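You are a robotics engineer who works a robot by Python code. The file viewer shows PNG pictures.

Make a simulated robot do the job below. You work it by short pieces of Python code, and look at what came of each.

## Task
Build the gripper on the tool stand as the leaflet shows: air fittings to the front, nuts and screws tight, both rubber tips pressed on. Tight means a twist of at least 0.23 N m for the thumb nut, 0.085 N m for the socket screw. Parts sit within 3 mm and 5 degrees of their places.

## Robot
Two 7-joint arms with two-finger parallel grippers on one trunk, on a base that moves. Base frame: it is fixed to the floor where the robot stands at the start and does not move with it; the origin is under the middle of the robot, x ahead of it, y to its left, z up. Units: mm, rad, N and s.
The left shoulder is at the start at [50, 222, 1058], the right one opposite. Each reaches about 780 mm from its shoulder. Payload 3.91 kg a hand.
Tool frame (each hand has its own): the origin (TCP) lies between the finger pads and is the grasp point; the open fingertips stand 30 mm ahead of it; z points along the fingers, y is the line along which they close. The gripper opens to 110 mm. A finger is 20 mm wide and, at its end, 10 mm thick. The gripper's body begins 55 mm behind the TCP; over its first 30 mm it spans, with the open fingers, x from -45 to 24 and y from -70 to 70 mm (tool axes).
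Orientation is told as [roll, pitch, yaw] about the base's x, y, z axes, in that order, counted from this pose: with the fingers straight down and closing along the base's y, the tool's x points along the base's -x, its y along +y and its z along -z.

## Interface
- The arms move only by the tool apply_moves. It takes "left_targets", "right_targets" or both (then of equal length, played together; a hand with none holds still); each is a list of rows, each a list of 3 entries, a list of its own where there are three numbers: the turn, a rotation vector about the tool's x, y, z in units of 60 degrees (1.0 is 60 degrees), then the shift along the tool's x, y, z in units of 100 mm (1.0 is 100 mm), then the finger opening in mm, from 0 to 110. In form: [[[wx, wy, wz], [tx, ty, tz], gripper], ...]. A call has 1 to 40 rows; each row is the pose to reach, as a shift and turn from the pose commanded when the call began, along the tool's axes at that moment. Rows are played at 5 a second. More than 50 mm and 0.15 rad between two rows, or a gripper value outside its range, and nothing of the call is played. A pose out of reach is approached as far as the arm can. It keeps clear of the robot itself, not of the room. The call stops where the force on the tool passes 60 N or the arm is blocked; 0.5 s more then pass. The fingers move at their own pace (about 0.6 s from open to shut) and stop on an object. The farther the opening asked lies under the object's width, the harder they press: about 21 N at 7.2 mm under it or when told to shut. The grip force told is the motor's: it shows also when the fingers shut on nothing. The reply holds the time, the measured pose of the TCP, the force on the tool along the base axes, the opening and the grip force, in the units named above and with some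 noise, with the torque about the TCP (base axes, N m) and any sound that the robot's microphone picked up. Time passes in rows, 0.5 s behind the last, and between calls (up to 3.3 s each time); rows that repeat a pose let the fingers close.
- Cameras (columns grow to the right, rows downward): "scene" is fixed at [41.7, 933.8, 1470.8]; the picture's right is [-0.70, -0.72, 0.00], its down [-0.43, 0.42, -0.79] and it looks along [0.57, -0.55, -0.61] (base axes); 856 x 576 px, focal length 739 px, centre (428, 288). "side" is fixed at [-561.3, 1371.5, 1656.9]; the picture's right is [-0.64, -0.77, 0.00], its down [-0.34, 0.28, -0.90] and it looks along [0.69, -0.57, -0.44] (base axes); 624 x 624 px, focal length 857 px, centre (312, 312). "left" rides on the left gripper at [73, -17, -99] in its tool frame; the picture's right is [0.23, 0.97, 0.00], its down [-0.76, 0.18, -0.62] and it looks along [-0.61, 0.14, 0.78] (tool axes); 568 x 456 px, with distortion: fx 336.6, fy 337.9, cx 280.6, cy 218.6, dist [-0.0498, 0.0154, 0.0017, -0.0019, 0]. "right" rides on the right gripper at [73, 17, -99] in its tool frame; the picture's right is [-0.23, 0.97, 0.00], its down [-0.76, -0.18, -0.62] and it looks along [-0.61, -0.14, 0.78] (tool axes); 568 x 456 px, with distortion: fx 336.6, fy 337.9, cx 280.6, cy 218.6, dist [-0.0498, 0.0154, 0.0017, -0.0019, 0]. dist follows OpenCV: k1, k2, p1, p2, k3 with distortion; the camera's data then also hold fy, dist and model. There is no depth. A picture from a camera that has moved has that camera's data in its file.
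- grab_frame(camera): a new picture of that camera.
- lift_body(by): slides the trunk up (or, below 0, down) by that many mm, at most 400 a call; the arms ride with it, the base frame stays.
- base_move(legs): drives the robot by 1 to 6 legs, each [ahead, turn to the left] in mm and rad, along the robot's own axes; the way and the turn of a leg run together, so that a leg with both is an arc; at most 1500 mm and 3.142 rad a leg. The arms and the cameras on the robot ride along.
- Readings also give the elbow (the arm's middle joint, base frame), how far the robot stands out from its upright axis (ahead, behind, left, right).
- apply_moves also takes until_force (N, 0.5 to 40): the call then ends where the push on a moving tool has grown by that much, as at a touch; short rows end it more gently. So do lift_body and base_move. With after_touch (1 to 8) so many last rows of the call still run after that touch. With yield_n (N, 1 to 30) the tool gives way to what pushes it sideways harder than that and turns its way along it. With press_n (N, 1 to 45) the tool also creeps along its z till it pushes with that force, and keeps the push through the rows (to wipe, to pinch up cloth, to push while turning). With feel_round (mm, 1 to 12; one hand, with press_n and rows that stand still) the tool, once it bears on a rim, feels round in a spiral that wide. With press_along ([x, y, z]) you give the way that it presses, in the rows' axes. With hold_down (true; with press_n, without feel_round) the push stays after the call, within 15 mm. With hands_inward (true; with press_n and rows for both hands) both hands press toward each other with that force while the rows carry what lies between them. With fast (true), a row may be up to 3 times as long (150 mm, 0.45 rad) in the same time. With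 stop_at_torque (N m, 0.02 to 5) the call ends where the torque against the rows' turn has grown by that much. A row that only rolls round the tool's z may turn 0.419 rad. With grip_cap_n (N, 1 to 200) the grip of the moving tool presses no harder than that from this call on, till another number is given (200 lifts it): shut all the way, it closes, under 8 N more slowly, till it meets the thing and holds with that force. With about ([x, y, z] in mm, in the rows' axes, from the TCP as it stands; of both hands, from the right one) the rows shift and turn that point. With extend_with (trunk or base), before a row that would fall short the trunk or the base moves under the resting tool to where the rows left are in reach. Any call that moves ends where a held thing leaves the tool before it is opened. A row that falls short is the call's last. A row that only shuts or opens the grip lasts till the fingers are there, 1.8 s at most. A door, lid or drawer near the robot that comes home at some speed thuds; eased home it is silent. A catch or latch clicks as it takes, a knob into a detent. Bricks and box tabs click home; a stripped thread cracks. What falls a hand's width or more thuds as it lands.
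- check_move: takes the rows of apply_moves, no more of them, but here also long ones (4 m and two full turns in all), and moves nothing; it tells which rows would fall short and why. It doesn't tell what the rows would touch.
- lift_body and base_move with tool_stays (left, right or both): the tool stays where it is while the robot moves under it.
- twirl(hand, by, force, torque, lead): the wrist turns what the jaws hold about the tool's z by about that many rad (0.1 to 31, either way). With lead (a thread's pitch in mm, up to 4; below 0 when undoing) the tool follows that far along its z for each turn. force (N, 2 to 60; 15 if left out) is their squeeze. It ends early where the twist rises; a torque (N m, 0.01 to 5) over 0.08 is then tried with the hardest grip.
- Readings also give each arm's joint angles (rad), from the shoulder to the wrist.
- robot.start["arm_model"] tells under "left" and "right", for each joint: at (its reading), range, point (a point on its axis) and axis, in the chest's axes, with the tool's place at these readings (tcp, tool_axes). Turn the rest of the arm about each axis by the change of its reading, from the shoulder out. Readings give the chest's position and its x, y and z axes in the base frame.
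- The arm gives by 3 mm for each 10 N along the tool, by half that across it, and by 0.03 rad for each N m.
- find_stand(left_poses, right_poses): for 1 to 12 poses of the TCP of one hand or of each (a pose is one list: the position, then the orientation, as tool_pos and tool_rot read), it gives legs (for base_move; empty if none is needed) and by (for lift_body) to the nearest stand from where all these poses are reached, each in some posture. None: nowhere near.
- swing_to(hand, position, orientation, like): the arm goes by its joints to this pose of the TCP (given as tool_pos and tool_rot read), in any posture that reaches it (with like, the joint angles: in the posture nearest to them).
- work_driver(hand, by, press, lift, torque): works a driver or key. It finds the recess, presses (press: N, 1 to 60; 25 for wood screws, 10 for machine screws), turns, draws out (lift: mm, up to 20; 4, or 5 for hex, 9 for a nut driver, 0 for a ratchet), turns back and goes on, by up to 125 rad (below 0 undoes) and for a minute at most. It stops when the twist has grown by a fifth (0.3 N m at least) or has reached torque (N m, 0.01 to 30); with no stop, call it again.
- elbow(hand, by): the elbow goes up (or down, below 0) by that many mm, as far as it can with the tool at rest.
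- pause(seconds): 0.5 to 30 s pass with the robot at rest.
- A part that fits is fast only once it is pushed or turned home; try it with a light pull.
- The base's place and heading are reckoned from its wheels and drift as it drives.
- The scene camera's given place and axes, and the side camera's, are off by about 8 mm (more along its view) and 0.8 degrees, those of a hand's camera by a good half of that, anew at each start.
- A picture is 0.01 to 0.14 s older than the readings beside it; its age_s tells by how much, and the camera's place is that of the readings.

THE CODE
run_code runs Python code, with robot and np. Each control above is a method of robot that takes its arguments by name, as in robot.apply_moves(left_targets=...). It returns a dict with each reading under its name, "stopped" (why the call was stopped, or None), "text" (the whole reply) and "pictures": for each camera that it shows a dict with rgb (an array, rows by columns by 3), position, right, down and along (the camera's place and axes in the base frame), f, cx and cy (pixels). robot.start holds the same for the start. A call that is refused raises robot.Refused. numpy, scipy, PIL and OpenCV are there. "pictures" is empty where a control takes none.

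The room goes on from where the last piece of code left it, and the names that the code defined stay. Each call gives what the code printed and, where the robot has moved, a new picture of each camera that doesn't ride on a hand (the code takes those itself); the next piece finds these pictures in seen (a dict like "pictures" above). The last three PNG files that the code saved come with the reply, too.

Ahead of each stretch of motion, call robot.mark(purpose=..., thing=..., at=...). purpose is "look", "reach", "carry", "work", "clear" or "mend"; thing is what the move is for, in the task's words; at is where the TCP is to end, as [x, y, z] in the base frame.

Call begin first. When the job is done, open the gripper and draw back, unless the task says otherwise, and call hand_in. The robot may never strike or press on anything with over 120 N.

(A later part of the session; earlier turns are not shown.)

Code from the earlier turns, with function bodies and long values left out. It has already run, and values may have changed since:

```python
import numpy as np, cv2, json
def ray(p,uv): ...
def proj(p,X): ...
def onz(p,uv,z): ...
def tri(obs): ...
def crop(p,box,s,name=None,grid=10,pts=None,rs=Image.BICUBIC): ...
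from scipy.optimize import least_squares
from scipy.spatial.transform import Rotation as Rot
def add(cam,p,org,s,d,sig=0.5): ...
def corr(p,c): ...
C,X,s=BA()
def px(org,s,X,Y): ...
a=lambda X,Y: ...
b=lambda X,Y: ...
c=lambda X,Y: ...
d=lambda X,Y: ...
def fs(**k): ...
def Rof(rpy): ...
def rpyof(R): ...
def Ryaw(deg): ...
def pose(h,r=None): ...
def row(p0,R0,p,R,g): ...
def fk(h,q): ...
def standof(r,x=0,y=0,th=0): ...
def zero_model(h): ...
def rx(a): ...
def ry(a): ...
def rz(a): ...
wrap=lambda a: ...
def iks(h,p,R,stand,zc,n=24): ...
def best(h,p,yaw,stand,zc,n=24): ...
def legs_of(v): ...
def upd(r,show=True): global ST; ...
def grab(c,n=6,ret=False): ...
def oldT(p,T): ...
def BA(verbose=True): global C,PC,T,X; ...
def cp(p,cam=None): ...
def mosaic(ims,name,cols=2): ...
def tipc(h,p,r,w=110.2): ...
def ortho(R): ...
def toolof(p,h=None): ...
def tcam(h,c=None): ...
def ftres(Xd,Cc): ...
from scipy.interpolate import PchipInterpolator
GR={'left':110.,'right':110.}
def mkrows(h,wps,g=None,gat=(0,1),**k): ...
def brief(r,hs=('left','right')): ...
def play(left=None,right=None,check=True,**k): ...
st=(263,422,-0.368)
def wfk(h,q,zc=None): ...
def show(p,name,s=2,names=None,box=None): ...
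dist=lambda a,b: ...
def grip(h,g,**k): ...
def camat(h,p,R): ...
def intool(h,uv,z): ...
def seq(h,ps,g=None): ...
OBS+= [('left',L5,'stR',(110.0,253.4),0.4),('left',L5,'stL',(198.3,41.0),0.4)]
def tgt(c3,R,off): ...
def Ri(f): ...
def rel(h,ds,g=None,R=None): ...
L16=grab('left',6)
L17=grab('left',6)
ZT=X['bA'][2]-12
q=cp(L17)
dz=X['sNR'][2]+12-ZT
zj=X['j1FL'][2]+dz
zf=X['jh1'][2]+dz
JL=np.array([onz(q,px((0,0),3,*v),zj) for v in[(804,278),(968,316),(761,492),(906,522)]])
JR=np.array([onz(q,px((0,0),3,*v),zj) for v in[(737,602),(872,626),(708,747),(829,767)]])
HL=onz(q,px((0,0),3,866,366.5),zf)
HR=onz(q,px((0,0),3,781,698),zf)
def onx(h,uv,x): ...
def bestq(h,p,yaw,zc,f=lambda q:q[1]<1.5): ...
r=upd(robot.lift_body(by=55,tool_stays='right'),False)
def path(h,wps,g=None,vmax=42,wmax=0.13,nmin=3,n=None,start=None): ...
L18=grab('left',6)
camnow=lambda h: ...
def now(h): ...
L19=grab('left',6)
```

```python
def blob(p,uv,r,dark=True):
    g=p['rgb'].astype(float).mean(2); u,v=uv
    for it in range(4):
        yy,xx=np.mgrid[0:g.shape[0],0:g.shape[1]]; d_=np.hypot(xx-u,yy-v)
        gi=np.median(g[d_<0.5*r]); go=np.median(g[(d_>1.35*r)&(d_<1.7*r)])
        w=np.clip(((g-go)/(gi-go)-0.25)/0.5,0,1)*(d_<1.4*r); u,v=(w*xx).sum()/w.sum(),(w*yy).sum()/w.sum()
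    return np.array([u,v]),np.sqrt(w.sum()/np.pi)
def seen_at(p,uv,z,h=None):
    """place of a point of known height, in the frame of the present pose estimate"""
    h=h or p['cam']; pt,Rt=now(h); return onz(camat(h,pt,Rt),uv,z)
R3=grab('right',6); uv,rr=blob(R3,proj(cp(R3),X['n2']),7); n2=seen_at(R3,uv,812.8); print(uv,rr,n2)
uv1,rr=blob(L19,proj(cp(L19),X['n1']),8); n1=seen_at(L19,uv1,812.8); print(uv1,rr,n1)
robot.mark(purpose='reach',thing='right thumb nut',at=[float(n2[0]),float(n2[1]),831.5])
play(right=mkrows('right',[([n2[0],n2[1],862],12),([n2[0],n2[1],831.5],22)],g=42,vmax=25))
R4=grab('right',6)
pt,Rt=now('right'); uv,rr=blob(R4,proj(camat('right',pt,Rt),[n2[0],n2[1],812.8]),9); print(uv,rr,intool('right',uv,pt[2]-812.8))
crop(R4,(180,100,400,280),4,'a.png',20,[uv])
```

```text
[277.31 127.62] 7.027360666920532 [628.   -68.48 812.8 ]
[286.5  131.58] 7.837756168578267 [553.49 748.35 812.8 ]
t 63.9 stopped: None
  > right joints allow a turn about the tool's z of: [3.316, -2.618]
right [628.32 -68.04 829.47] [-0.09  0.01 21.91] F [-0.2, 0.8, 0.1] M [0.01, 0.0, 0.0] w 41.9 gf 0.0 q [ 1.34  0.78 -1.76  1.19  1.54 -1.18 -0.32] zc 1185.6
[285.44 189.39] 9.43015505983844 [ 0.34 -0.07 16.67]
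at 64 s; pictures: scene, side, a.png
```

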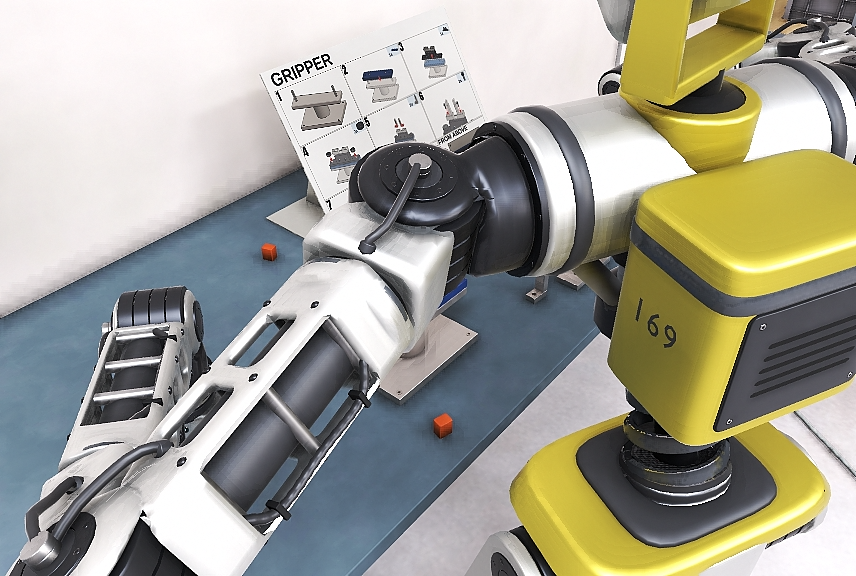

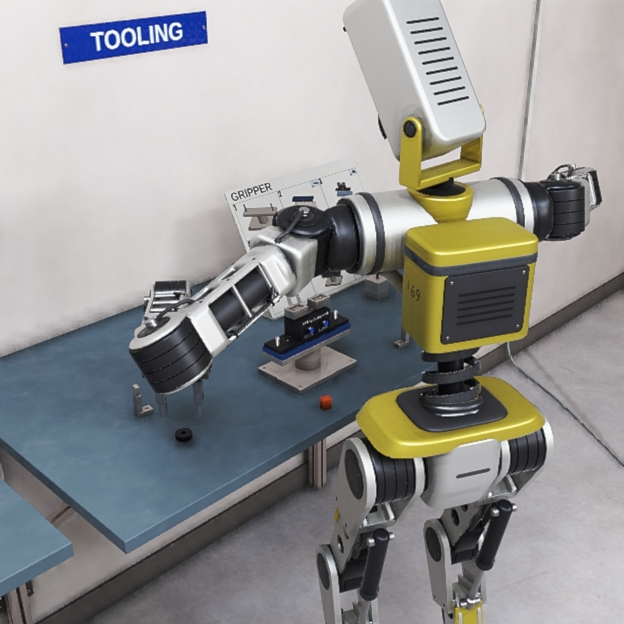

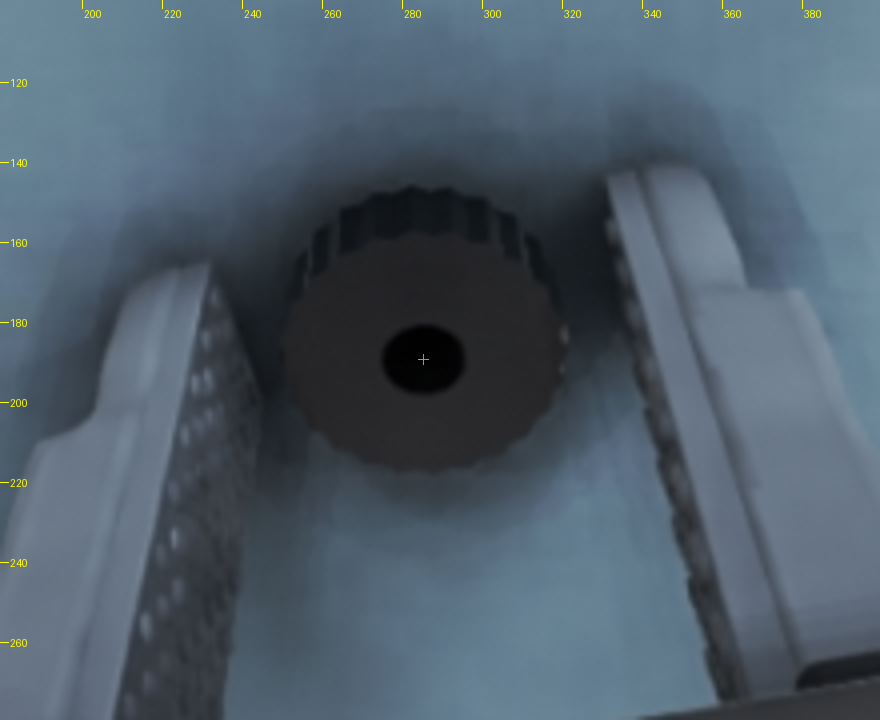

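```python
grip('right',0)
R5=grab('right',4); uvn,rr=blob(R5,uv,9); zn=now('right')[0][2]-812.8; print(uvn,rr,intool('right',uvn,zn))
robot.mark(purpose='carry',thing='right thumb nut',at=[612.5,345,933])
play(right=mkrows('right',[([628,-60,880],25),([622,150,975],80),([612.5,345.1,992],137)]))
R6=grab('right',6)
show(R6,'a.png',3,['stR','stL',HL,HR,*JR,*JL,'pFR','qFR','pNR','qNR','t1','pNL','qNL'])
```

```text
t 64.7 stopped: None
  > left_mean force: [-0.03, -0.06, -0.1]
  > right_mean force: [0.08, 0.05, -0.07]
  > right joints allow a turn about the tool's z of: [3.316, -2.618]
right [628.44 -68.07 829.83] [-0.11  0.   21.9 ] F [0.3, -1.0, -0.1] M [0.0, 0.0, -0.01] w 28.0 gf 20.4 q [ 1.34  0.78 -1.76  1.19  1.54 -1.18 -0.32] zc 1185.6
[285.39 188.48] 9.386018347224848 [ 0.54 -0.04 17.03]
t 69.1 stopped: None
  > right joints allow a turn about the tool's z of: [4.189, -1.745]
right [610.52 344.48 995.25] [ -0.02   0.03 136.93] F [0.8, -0.2, -0.8] M [0.0, -0.01, 0.0] w 28.0 gf 21.5 q [ 1.63  0.12 -1.63  1.74  1.62 -1.51 -1.14] zc 1185.1
at 69 s; pictures: scene, side, a.png
```

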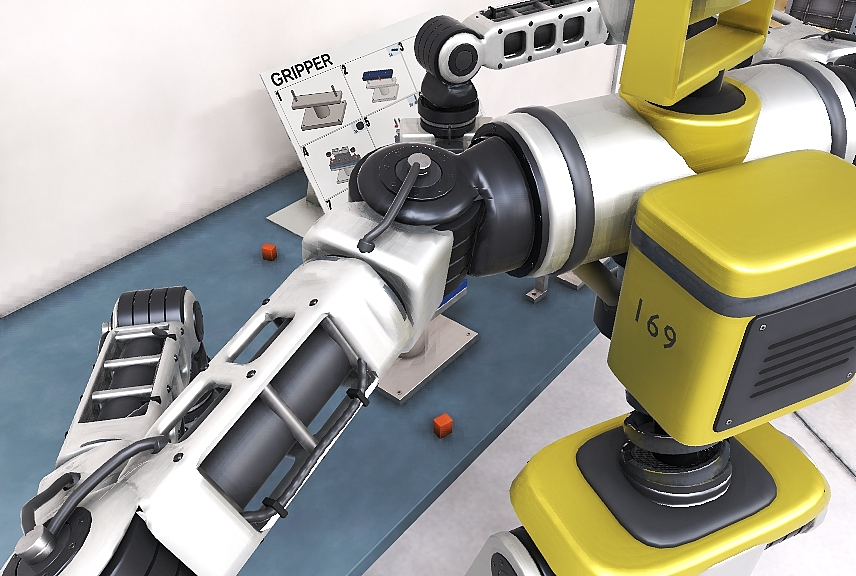

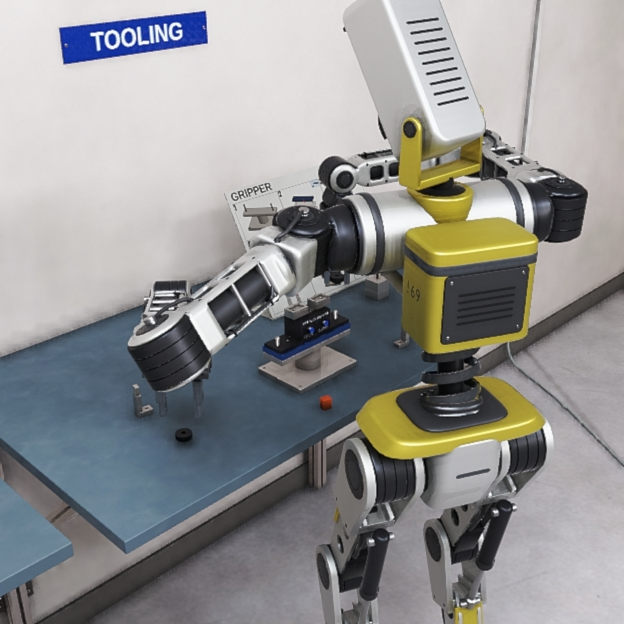

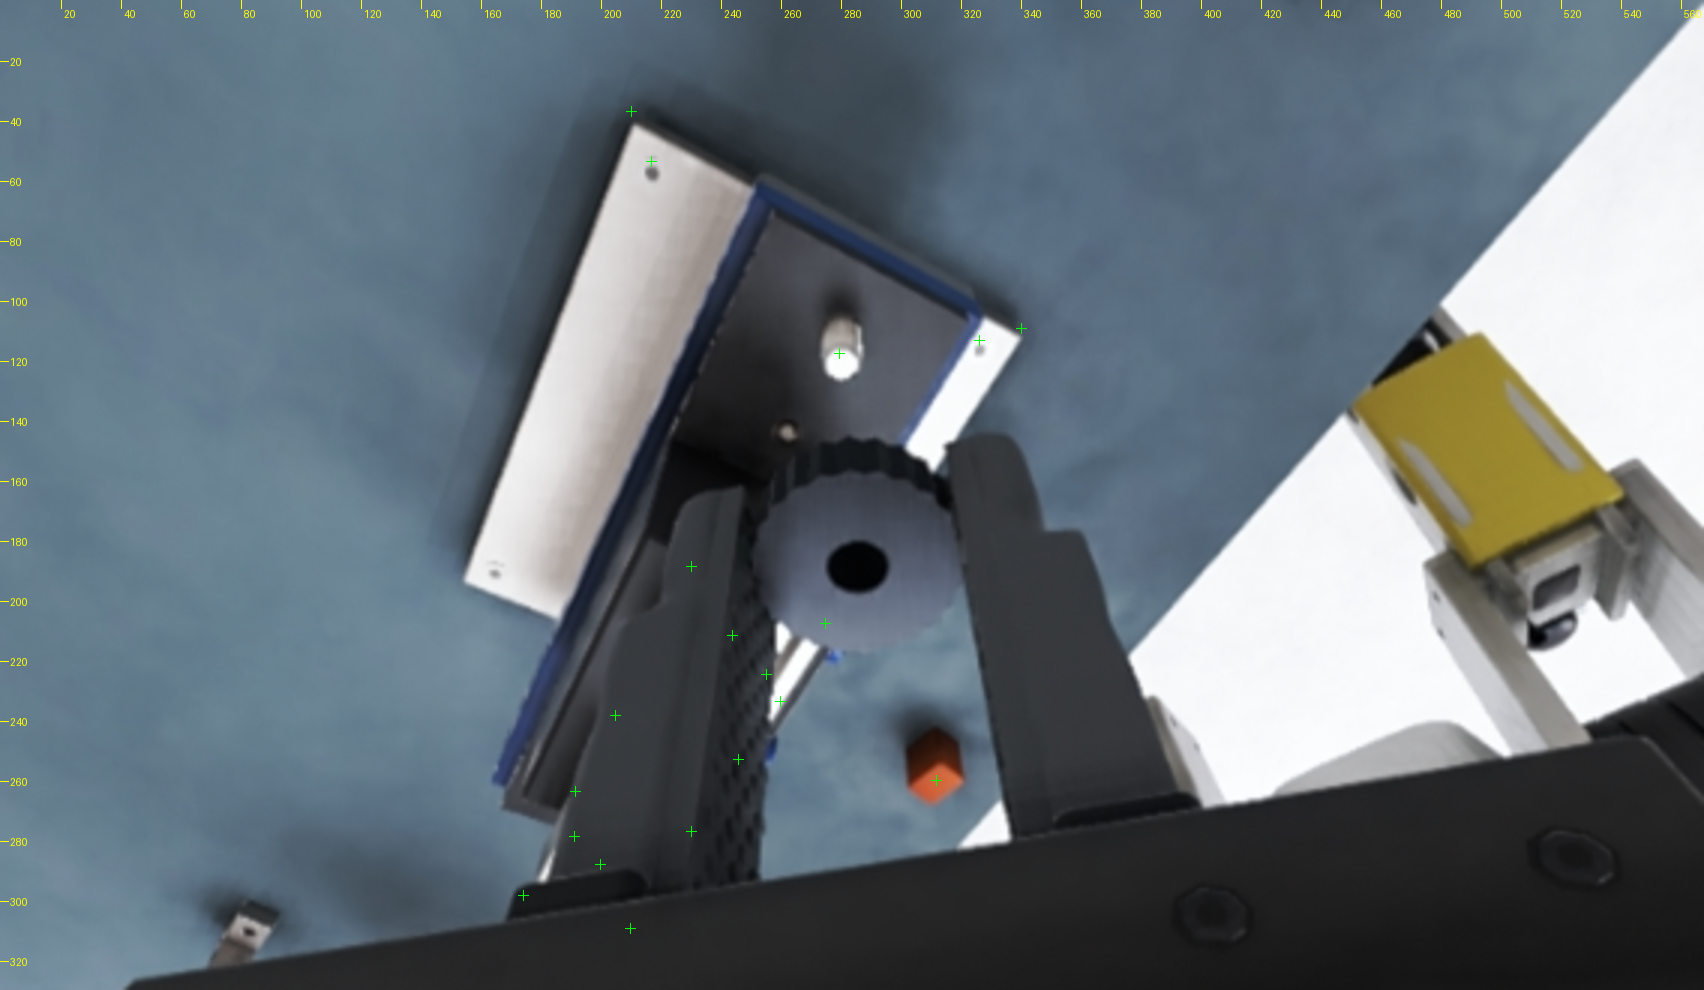

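```python
add('right',R6,(0,0),3,dict(stR=(841.5,363.5),pFR=(634,123),qFR=(652,173),pNR=(1021,337),qNR=(980,350),pFL=(465,581),qFL=(495,574),t1=(936,783),f1hole=(249,931)),0.4)
OBS+=[('right',R3,'n2',(277.31,127.62),0.3),('right',R4,'n2',(285.44,189.39),0.3),('left',L19,'n1',(286.5,131.58),0.3)]
s=BA(); print('; '.join(f'{k} {X[k]}' for k in['stL','stR','n1','n2','bA','sNR','t1','f1hole']))
def truetool(p):
    h=p['cam']; q=cp(p); t=tcam(h)
    Rq=np.stack([q['right'],q['down'],q['along']],1); Rt=np.stack([t['right'],t['down'],t['along']],1)
    R=Rq@Rt.T; return q['position']-R@t['position'],R
pt,Rt=truetool(R6); print(pt,np.degrees(rpyof(Rt)),'stud in tool',Rt.T@(X['stR']-pt),intool('right',px((0,0),3,841.5,363.5),pt[2]-X['stR'][2]))
p4,_=truetool(R4); zn=p4[2]-X['n2'][2]; print(zn,intool('right',blob(R6,uvn,9)[0],zn))
```

```text
cost 55.7 637 T [ 5.16 -6.35] -0.49
scene [-2.25 -7.59 13.46] [-0.25  0.07  0.27] sd [2.09 1.96 1.68] [0.14 0.15 0.14]
side [ 0.54  0.15 -5.49] [-0.27 -0.21  0.06] sd [3.45 3.26 2.88] [0.15 0.16 0.14]
left [-2.97 -1.85  3.51] [-0.   -0.32 -0.08] sd [0.29 0.29 0.31] [0.1  0.09 0.07]
right [-2.76 -0.8  -1.99] [0.44 0.01 0.34] sd [0.33 0.37 0.34] [0.13 0.1  0.08]
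stL [597.49 504.77 900.41]; stR [612.17 345.32 900.54]; n1 [553.53 748.18 812.78]; n2 [627.51 -68.65 812.82]; bA [714.83 628.   809.04]; sNR [586.17 328.37 864.1 ]; t1 [471.56 491.63 819.44]; f1hole [671.87 753.8  807.36]
[611.21 342.89 995.03] [ -0.02   0.06 136.92] stud in tool [-1.05 -2.39 94.5 ] [-1.04 -2.37 94.5 ]
16.513128172069855 [ 0.9   0.08 16.51]
at 69 s; pictures: none, as the robot has not moved
```

```python
def relt(h,ts,g=None,w=(0,0,0)):
    return [[[float(v) for v in w],[float(v)/100 for v in t],float(GR[h] if g is None else g)] for t in ts]
play(right=relt('right',[(-0.8,-1.1,10),(-1.75,-2.42,30),(-1.75,-2.42,47),(-1.75,-2.42,55),(-1.75,-2.42,57)]))
R7=grab('right',6)
def locate(p,obs,sig=0.4,verbose=True):
    h=p['cam']; Xs=np.array([X[k] if isinstance(k,str) else k for k,_ in obs]); uv=np.array([u for _,u in obs],float)
    f=lambda c_:np.r_[((np.atleast_2d(proj(corr(p,C[h]+c_),Xs))-uv)/sig).ravel(),c_[:3]/1.2,c_[3:]/0.002]
    s_=least_squares(f,np.zeros(6),x_scale=[1,1,1,.002,.002,.002],loss='soft_l1',f_scale=2); PC[id(p)]=s_.x; KEEP.append(p)
    if verbose: print('resid',(s_.fun[:-6]*sig).round(1),'corr',s_.x[:3],s_.x[3:]*1000)
    return truetool(p)
KEEP=[]
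show(R7,'a.png',3,['stR','pFR','qFR','pNR','qNR','t1','pFL','qFL'],(100,20,420,320))
```

```text
t 70.6 stopped: None
  > right joints allow a turn about the tool's z of: [4.363, -1.745]
right [611.28 347.62 938.03] [ -0.12   0.1  136.91] F [-0.8, 0.3, -0.5] M [-0.01, 0.01, 0.02] w 28.0 gf 21.0 q [ 1.56  0.09 -1.74  1.71  1.53 -1.4  -1.13] zc 1184.8
at 71 s; pictures: scene, side, a.png
```

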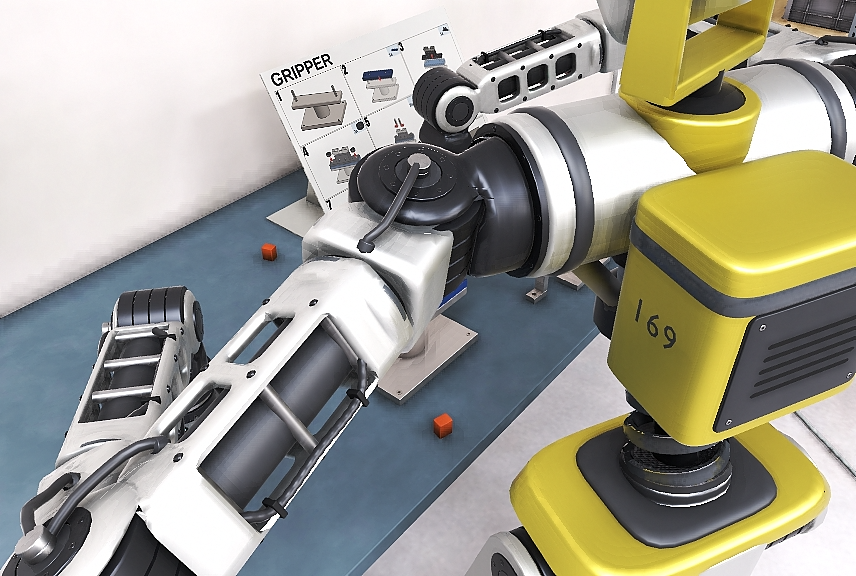

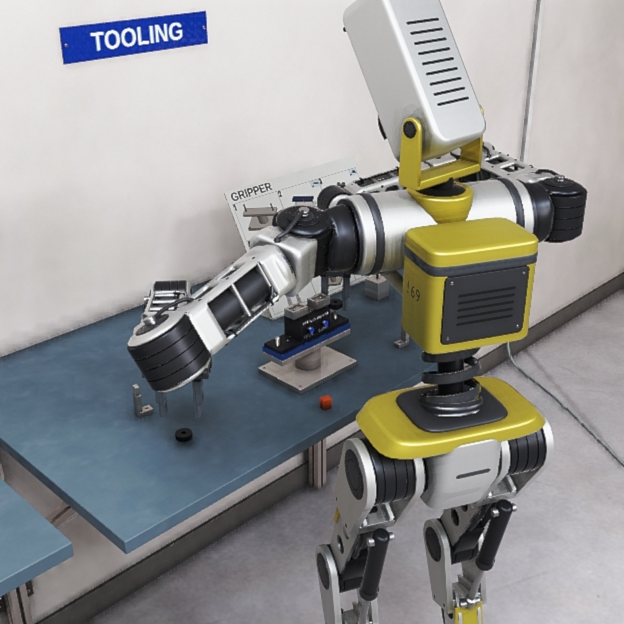

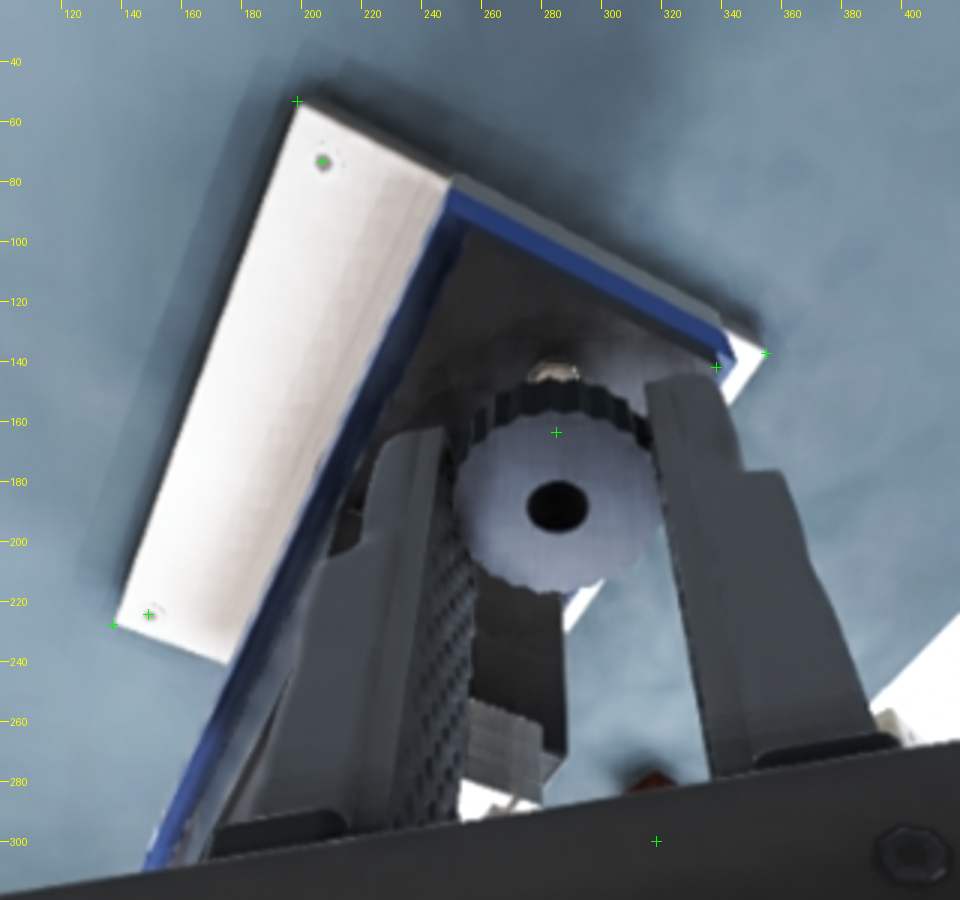

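```python
o_=lambda X_,Y_:px((100,20),3,X_,Y_)
pt,Rt=locate(R7,[('pFR',o_(299,102)),('qFR',o_(323.5,162)),('pNR',o_(768,353)),('pFL',o_(113,624)),('qFL',o_(150,615))])
sT=Rt.T@(X['stR']-pt); print(pt,sT)
dx,dy=sT[0]-0.7,sT[1]-0.05
robot.mark(purpose='work',thing='right thumb nut',at=[612.2,345.3,917])
r=play(right=relt('right',[(dx*0.7,dy*0.7,1),(dx,dy,2.2)]+[(dx,dy,z) for z in(3.4,4.6,5.8,7,8.2,9.4,10.6,12,13.5,15)]),until_force=3)
R8=grab('right',6); show(R8,'a.png',3,['stR','pFR','qFR','pNR','qNR','t1','pFL','qFL'],(100,20,420,320))
```

```text
resid [ 0.  -0.   0.  -0.2 -0.1  0.1  0.2  0.2 -0.1 -0.1] corr [-0.19 -0.06 -0.09] [-0.14 -0.19  0.09]
[611.49 346.48 937.1 ] [ 1.21  0.46 36.56]
t 72.3 stopped: stopped in row 6 (right hand): the force on the tool changed by as much as was asked; the commanded pose now lies on the row's line, as far along as the tool got
  > right joints allow a turn about the tool's z of: [4.363, -1.745]
  > stopped in row 6 (right hand): the force on the tool changed by as much as was asked; the commanded pose now lies on the row's line, as far along as the tool got
right [612.34 347.66 932.75] [ -0.05   0.01 136.91] F [0.0, 0.4, 0.3] M [0.0, 0.03, -0.03] w 28.0 gf 21.3 q [ 1.55  0.09 -1.75  1.71  1.52 -1.4  -1.13] zc 1184.8
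at 72 s; pictures: scene, side, a.png
```

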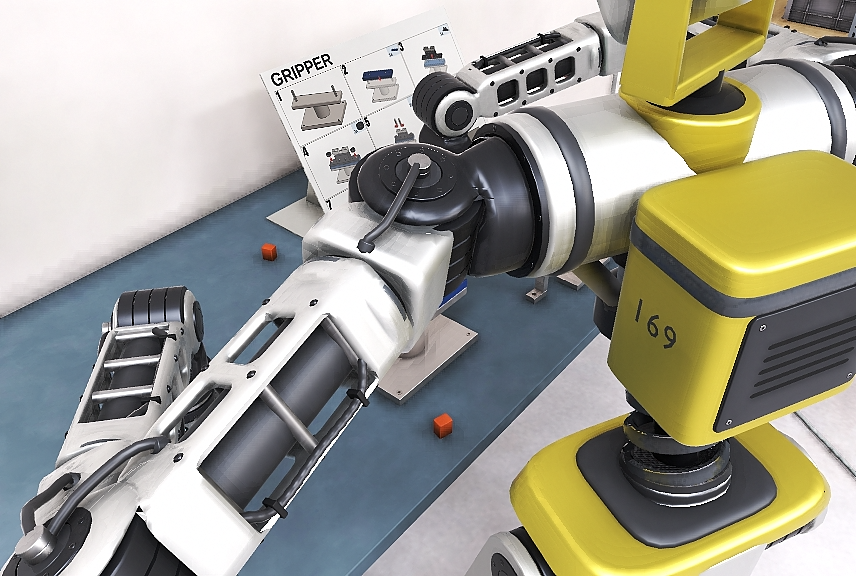

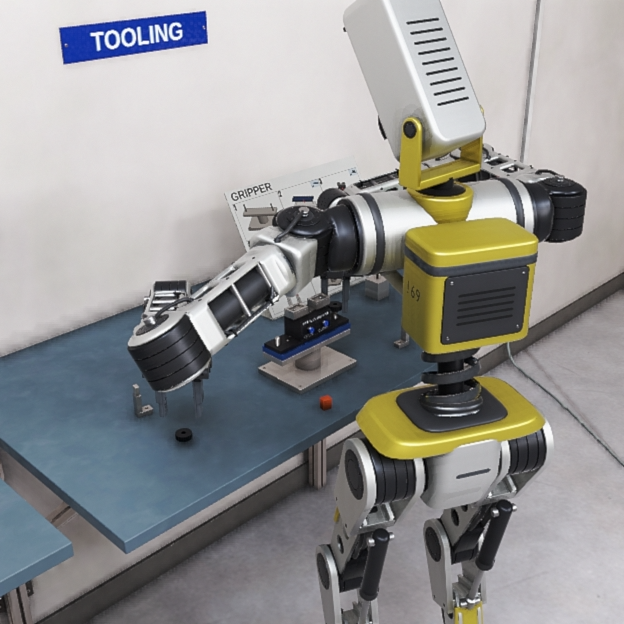

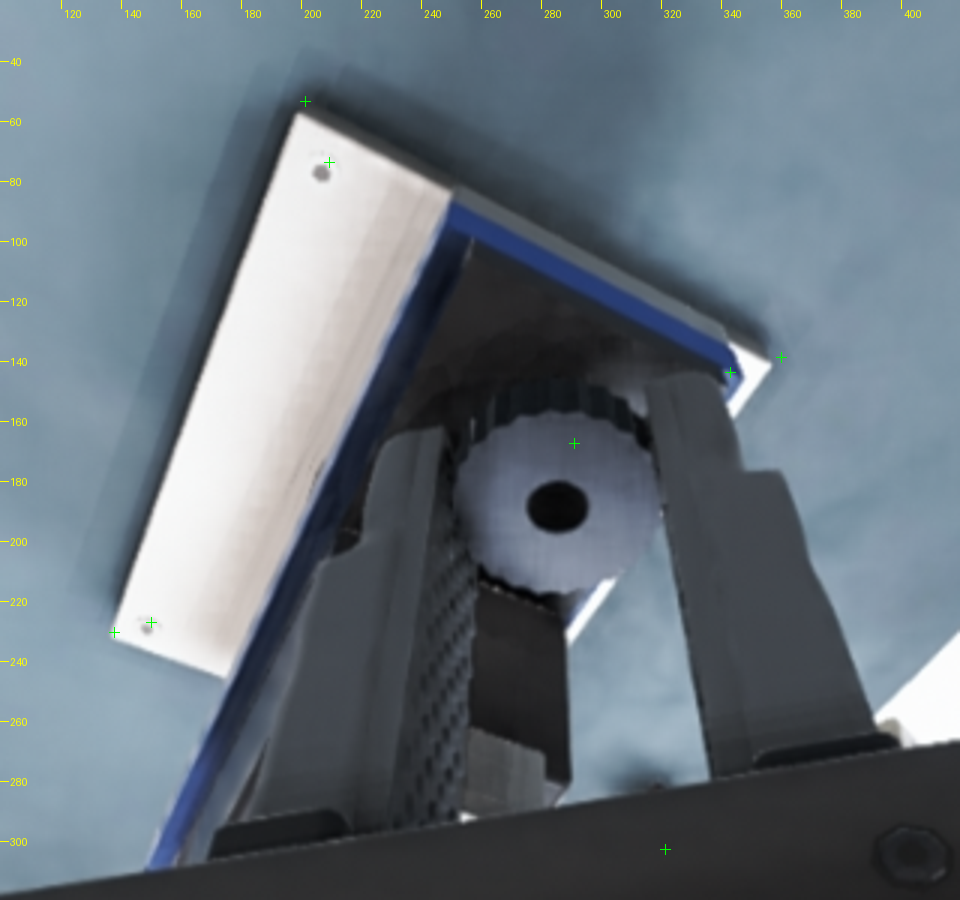

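```python
pt,Rt=locate(R8,[('pFR',o_(297,113)),('qFR',o_(321.5,173)),('pNR',o_(772,365)),('pFL',o_(109,636)),('qFL',o_(147,627.5))])
sT=Rt.T@(X['stR']-pt); print(pt,sT, blob(R8,uvn,9))
U=np.pi/3
rows_=[[[0,0,a/U],[0,0,0],0.] for a in (0,0.2,0.5,0.8,1.1,1.35,1.45)]
r=play(right=rows_,press_n=5); print(r['right_tool_pos'])
R9=grab('right',6); show(R9,'a.png',3,['stR','pFR','qFR','pNR','qNR','t1','pFL','qFL'],(100,20,420,320))
```

```text
resid [-0.  -0.3  0.1 -0.2 -0.1  0.2  0.3  0.4 -0.2 -0.1] corr [ 1.82 -1.36 -1.48] [0.41 0.79 0.22]
[612.71 345.67 932.47] [-0.13  0.65 31.93] (array([285.48, 188.47]), np.float64(9.421353378671556))
t 74.1 stopped: None
  > right joints allow a turn about the tool's z of: [2.967, -3.316]
right [612.74 346.99 922.8 ] [-0.21  0.04 53.94] F [-0.5, -1.6, 1.3] M [-0.03, -0.09, 0.06] w 27.3 gf 20.7 q [ 1.47  0.09 -1.71  1.7   1.45 -1.44  0.3 ] zc 1184.8
[612.6, 347.9, 924.0]
at 74 s; pictures: scene, side, a.png
```

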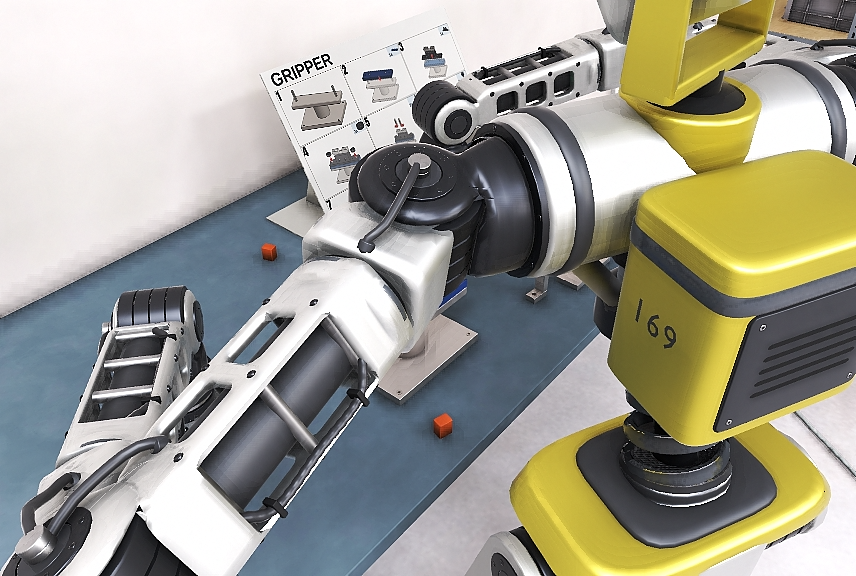

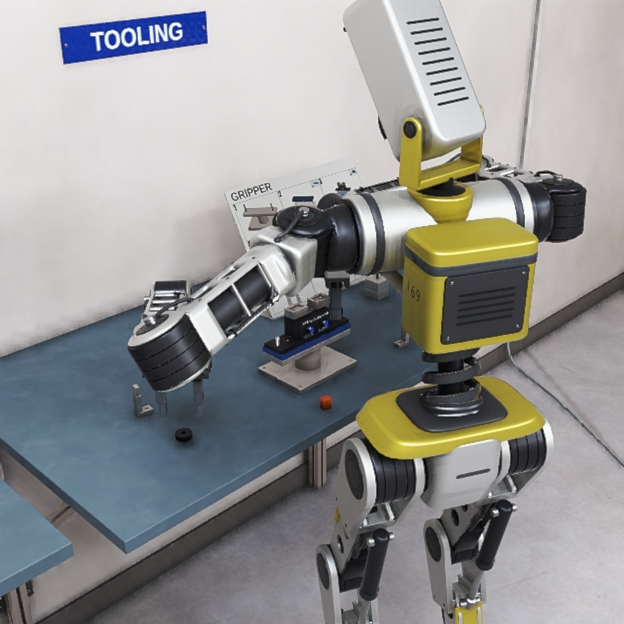

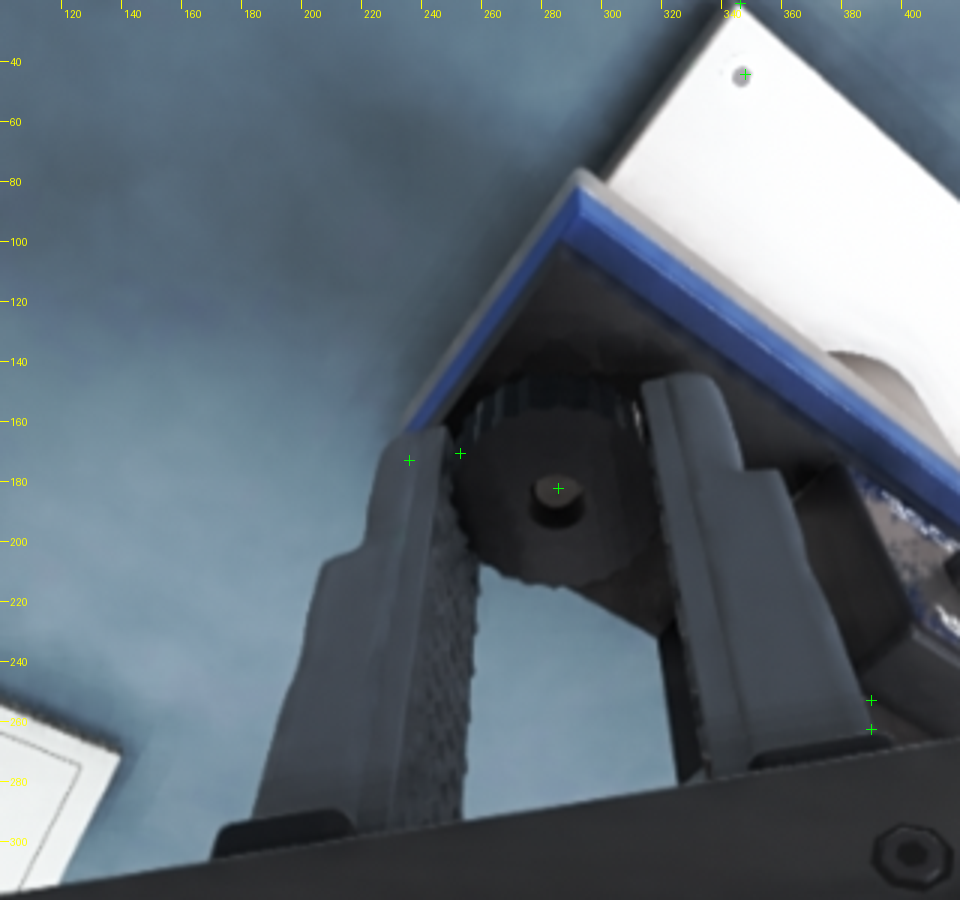

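```python
r=play(right=[[[0,0,0],[0,0,0],0.]]*4,press_n=4); print(r['right_tool_pos'])
R10=grab('right',6); 
def enh(p,g=0.55):
    q=dict(p); q['rgb']=(255*(p['rgb']/255.)**g).astype(np.uint8); return q
crop(enh(R10),(220,110,360,230),6,'a.png',10)
```

```text
t 75.0 stopped: None
  > left_mean force: [0.17, 0.15, 0.39]
  > right_mean force: [-0.22, -0.83, 3.21]
  > right joints allow a turn about the tool's z of: [2.967, -3.316]
right [612.76 346.98 922.8 ] [-0.2   0.03 53.97] F [-0.1, -0.5, 3.1] M [-0.07, -0.02, -0.01] w 27.2 gf 21.2 q [ 1.47  0.1  -1.71  1.69  1.45 -1.44  0.3 ] zc 1184.8
[612.6, 347.9, 924.0]
at 75 s; pictures: scene, side, a.png
```

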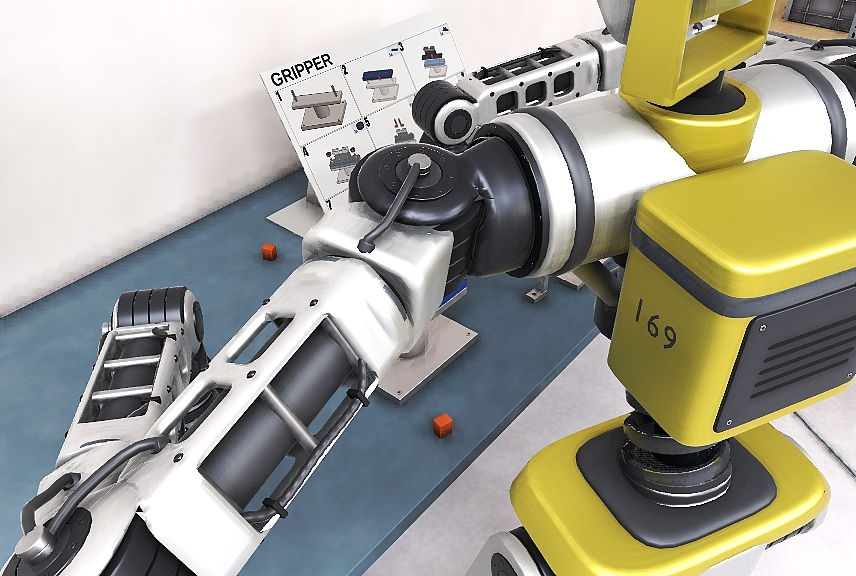

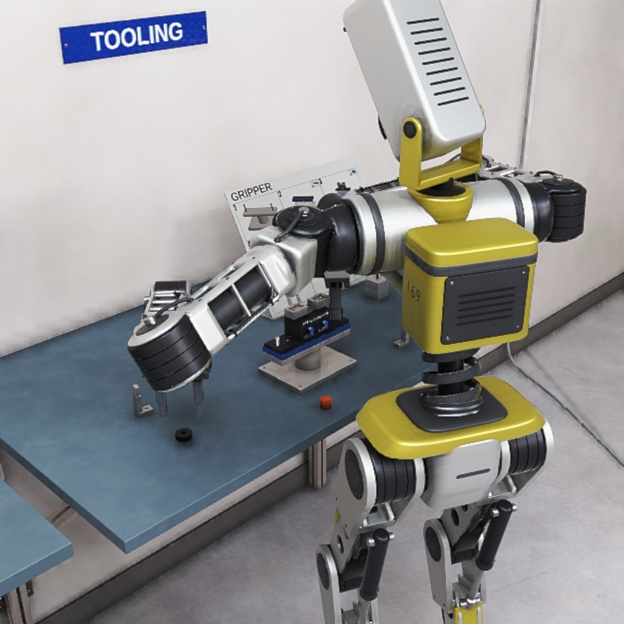

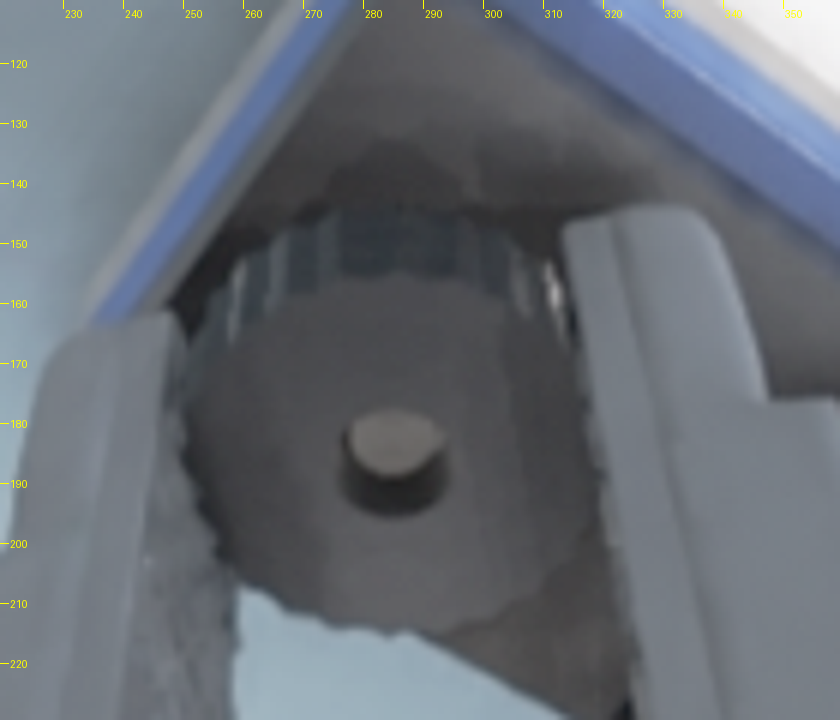

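```python
print(intool('right',(285.0,186.8),16.5),intool('right',(285.3,182.3),22.5))
def strokes(n,first_back=True,off=(0,0,0),lead=1.25,A=1.45,wopen=36.,push=0.5,end_back=False):
    """starts at the end of a stroke (first_back) or at its start; angles about tool z"""
    rows_=[]; a0=-A if first_back else 0; z=off[2]; fr=(0.2,0.48,0.76,1.0)
    R_=lambda a,z_,g,k=1:rows_.append([[0,0,a/U],[k*off[0]/100,k*off[1]/100,z_/100],float(g)])
    for i in range(n):
        if i>0 or first_back:
            zp=rows_[-1][1][2]*100 if rows_ else 0
            R_(a0+A,zp,wopen,1 if i else 0)
            for f in (0.25,0.53,0.8,1.0): R_(a0+A*(1-f),zp+(z-zp)*f,wopen,1 if i else f)
        R_(a0,z,0)
        dz=lead*A/(2*np.pi)
        for f in fr: R_(a0+A*f,z+(dz+push)*f,0)
        z+=dz
    return rows_
c0=intool('right',(285.3,182.3),22.5)
rows_=strokes(4,off=(c0[0]*0.8,c0[1],-2.5)); print(len(rows_))
r=play(right=rows_,stop_at_torque=0.2); print(r['right_tool_pos'])
R11=grab('right',6); crop(enh(R11),(220,110,360,230),6,'a.png',10)
```

```text
[ 1.71  0.06 16.5 ] [ 0.11 -0.08 22.5 ]
40
t 86.7 stopped: None
  > right joints allow a turn about the tool's z of: [2.967, -3.316]
right [611.81 345.67 922.03] [-0.03  0.3  53.85] F [-2.4, -3.8, -0.2] M [0.05, -0.01, 0.07] w 27.3 gf 20.9 q [ 1.47  0.1  -1.7   1.7   1.46 -1.45  0.3 ] zc 1181.6
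[612.7, 346.2, 923.1]
at 87 s; pictures: scene, side, a.png
```

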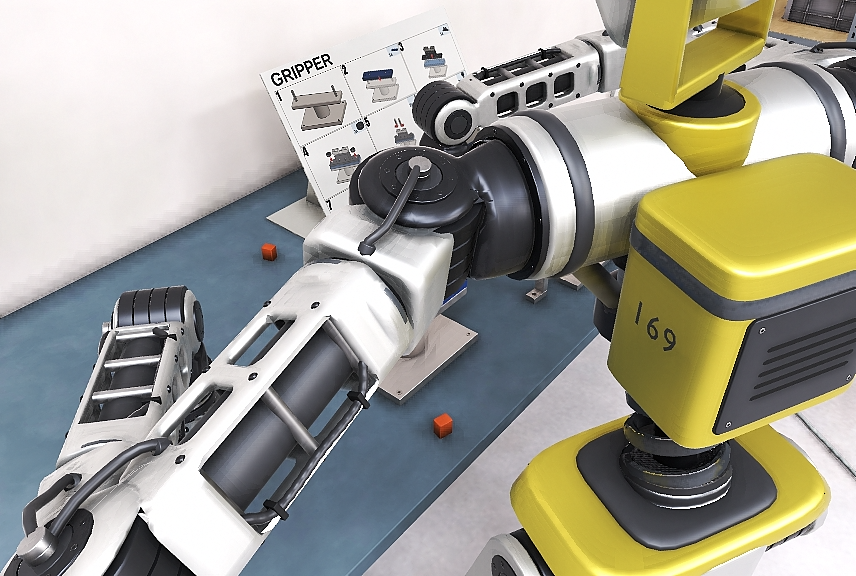

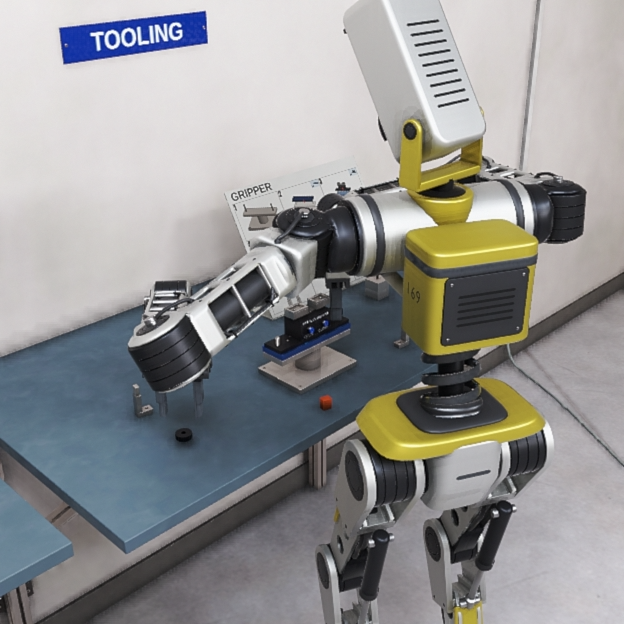

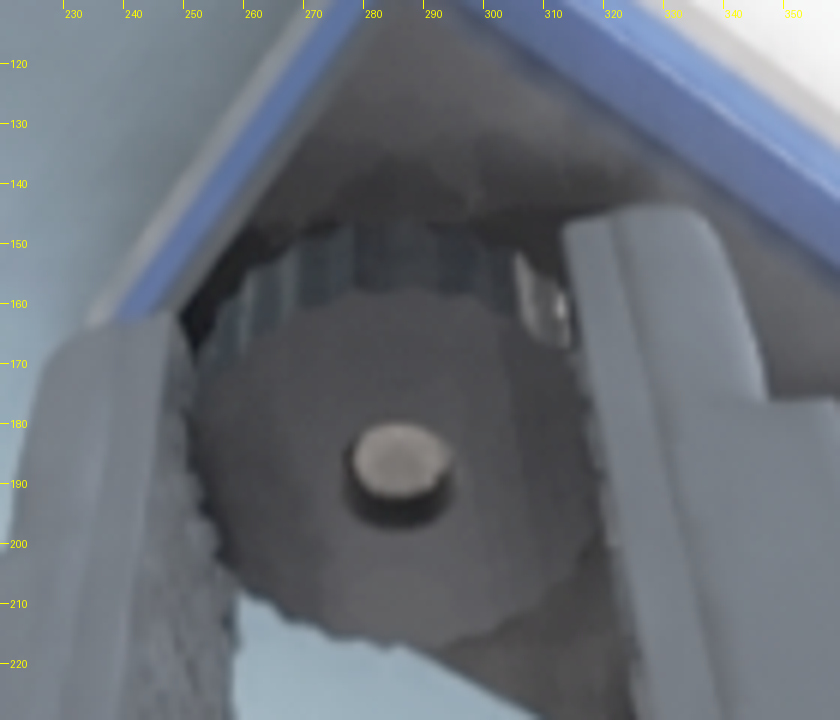

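```python
def ftool(h,r): return now(h)[1].T@np.array(r[h+'_wrist_force'])
for i in range(4):
    f=ftool('right',r); off=(0.08*f[0],0.08*f[1],-0.7)
    r=play(right=strokes(4,off=off),stop_at_torque=0.17)
    if r['stopped']: break
R12=grab('right',6); crop(enh(R12),(220,110,360,230),6,'a.png',10)
```

```text
t 98.5 stopped: None
  > right joints allow a turn about the tool's z of: [2.967, -3.316]
right [611.82 346.01 922.17] [ 0.04  0.09 54.15] F [-0.8, -1.0, 2.0] M [-0.07, 0.03, 0.04] w 27.2 gf 21.1 q [ 1.46  0.1  -1.71  1.69  1.45 -1.44  0.3 ] zc 1188.0
t 110.2 stopped: None
  > right joints allow a turn about the tool's z of: [2.967, -3.316]
right [612.97 346.04 920.22] [-0.09  0.07 54.11] F [0.5, -0.3, 0.0] M [0.0, 0.0, 0.04] w 28.6 gf 20.9 q [ 1.45  0.1  -1.71  1.69  1.43 -1.44  0.3 ] zc 1188.9
t 121.8 stopped: None
  > right joints allow a turn about the tool's z of: [2.967, -3.316]
right [611.72 345.83 918.54] [-0.05  0.06 54.19] F [0.2, -3.5, 2.2] M [-0.16, 0.22, 0.05] w 27.3 gf 20.7 q [ 1.44  0.1  -1.7   1.69  1.42 -1.45  0.29] zc 1189.2
t 131.2 stopped: stopped in row 29 (right hand): the torque grew by the amount asked; the commanded pose is now the measured one
  > right joints allow a turn about the tool's z of: [3.316, -2.618]
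  > stopped in row 29 (right hand): the torque grew by the amount asked; the commanded pose is now the measured one
right [611.59 344.6  918.14] [ 0.17  0.01 88.48] F [-0.9, -0.3, 0.8] M [0.02, 0.03, -0.1] w 27.3 gf 21.1 q [ 1.46  0.1  -1.71  1.69  1.45 -1.44 -0.3 ] zc 1186.1
at 131 s; pictures: scene, side, a.png
```

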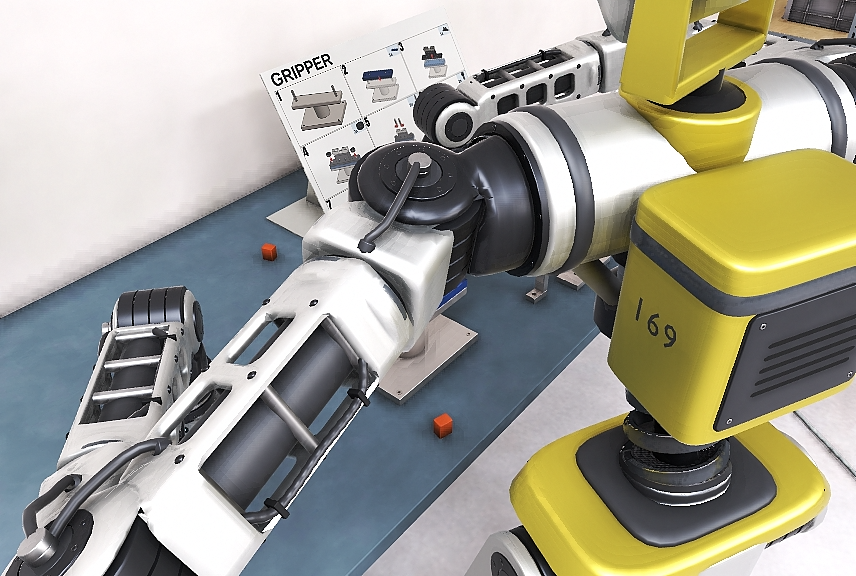

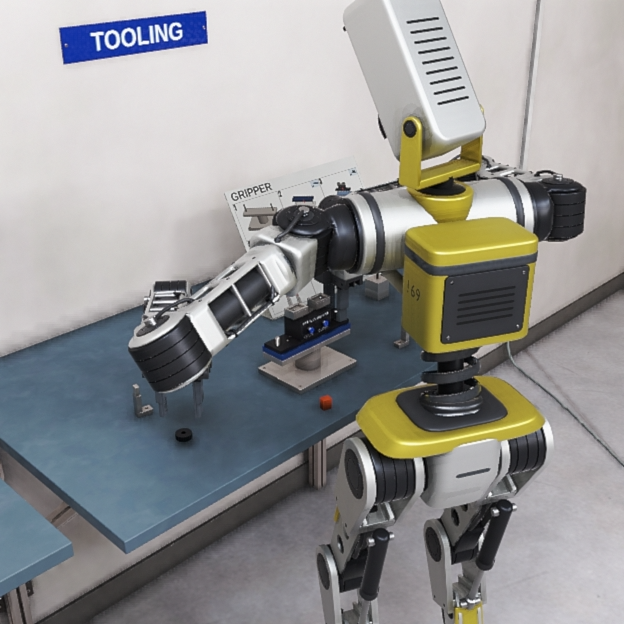

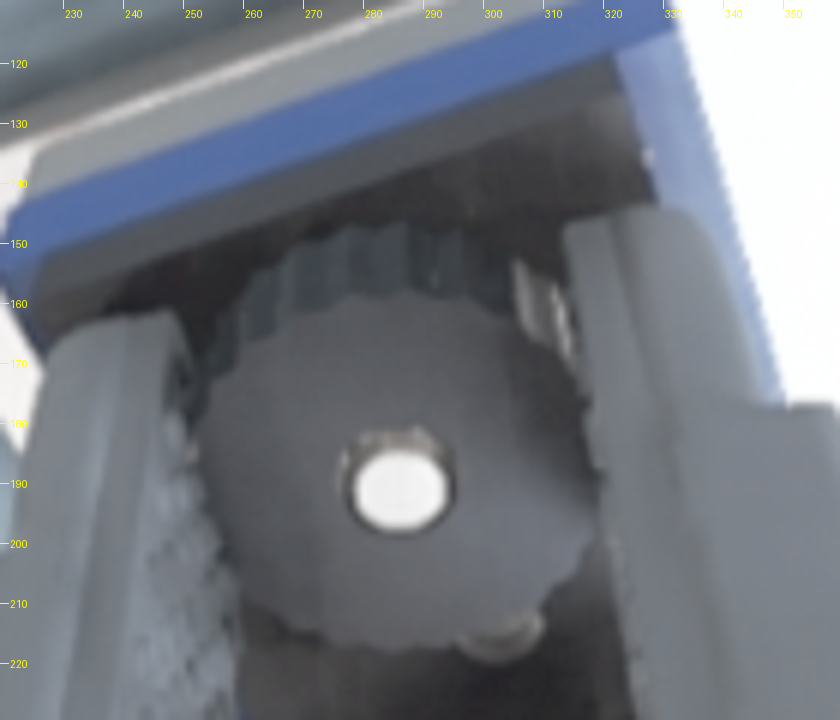

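```python
def tighten(h,goal,amax=0.5,step=0.04):
    tot=0
    while tot<amax:
        r=upd(robot.apply_moves(**{h+'_targets':[[[0,0,step/2/U],[0,0,0],0.],[[0,0,step/U],[0,0,0],0.]]}),False); tot+=step
        m=r[h+'_wrist_torque'][2]; print(round(tot,2),'Mz',m,'F',r[h+'_wrist_force'],'yaw',round(np.degrees(r[h+'_tool_rot'][2]),1),'w',r[h+'_gripper_width'],r['stopped'],[l for l in r['text'].split('\n') if 'sound' in l or 'crack' in l])
        if m>=goal: break
    return r
r=tighten('right',0.33,0.4,0.04)
```

```text
0.04 Mz 0.16 F [-0.3, -0.6, 0.2] yaw 86.9 w 27.3 None []
0.08 Mz 0.2 F [-0.8, 0.5, 2.2] yaw 84.3 w 27.3 None []
0.12 Mz 0.2 F [0.7, -0.3, -0.5] yaw 82.2 w 27.3 None []
0.16 Mz 0.21 F [0.3, 0.6, 1.5] yaw 79.9 w 27.3 None []
0.2 Mz 0.22 F [-0.8, -0.4, -0.6] yaw 77.6 w 27.3 None []
0.24 Mz 0.23 F [-0.3, 0.6, 0.5] yaw 75.5 w 27.3 None []
0.28 Mz 0.23 F [-0.5, 0.7, -0.2] yaw 72.9 w 27.3 None []
0.32 Mz 0.23 F [-0.9, -0.8, 0.7] yaw 70.8 w 27.3 None []
0.36 Mz 0.25 F [1.1, -0.1, 0.4] yaw 68.4 w 27.3 None []
0.4 Mz 0.25 F [-0.4, 0.9, 0.2] yaw 66.1 w 27.3 None []
0.44 Mz 0.26 F [-0.9, 0.3, 2.0] yaw 64.1 w 27.3 None []
at 138 s; pictures: scene, side
```

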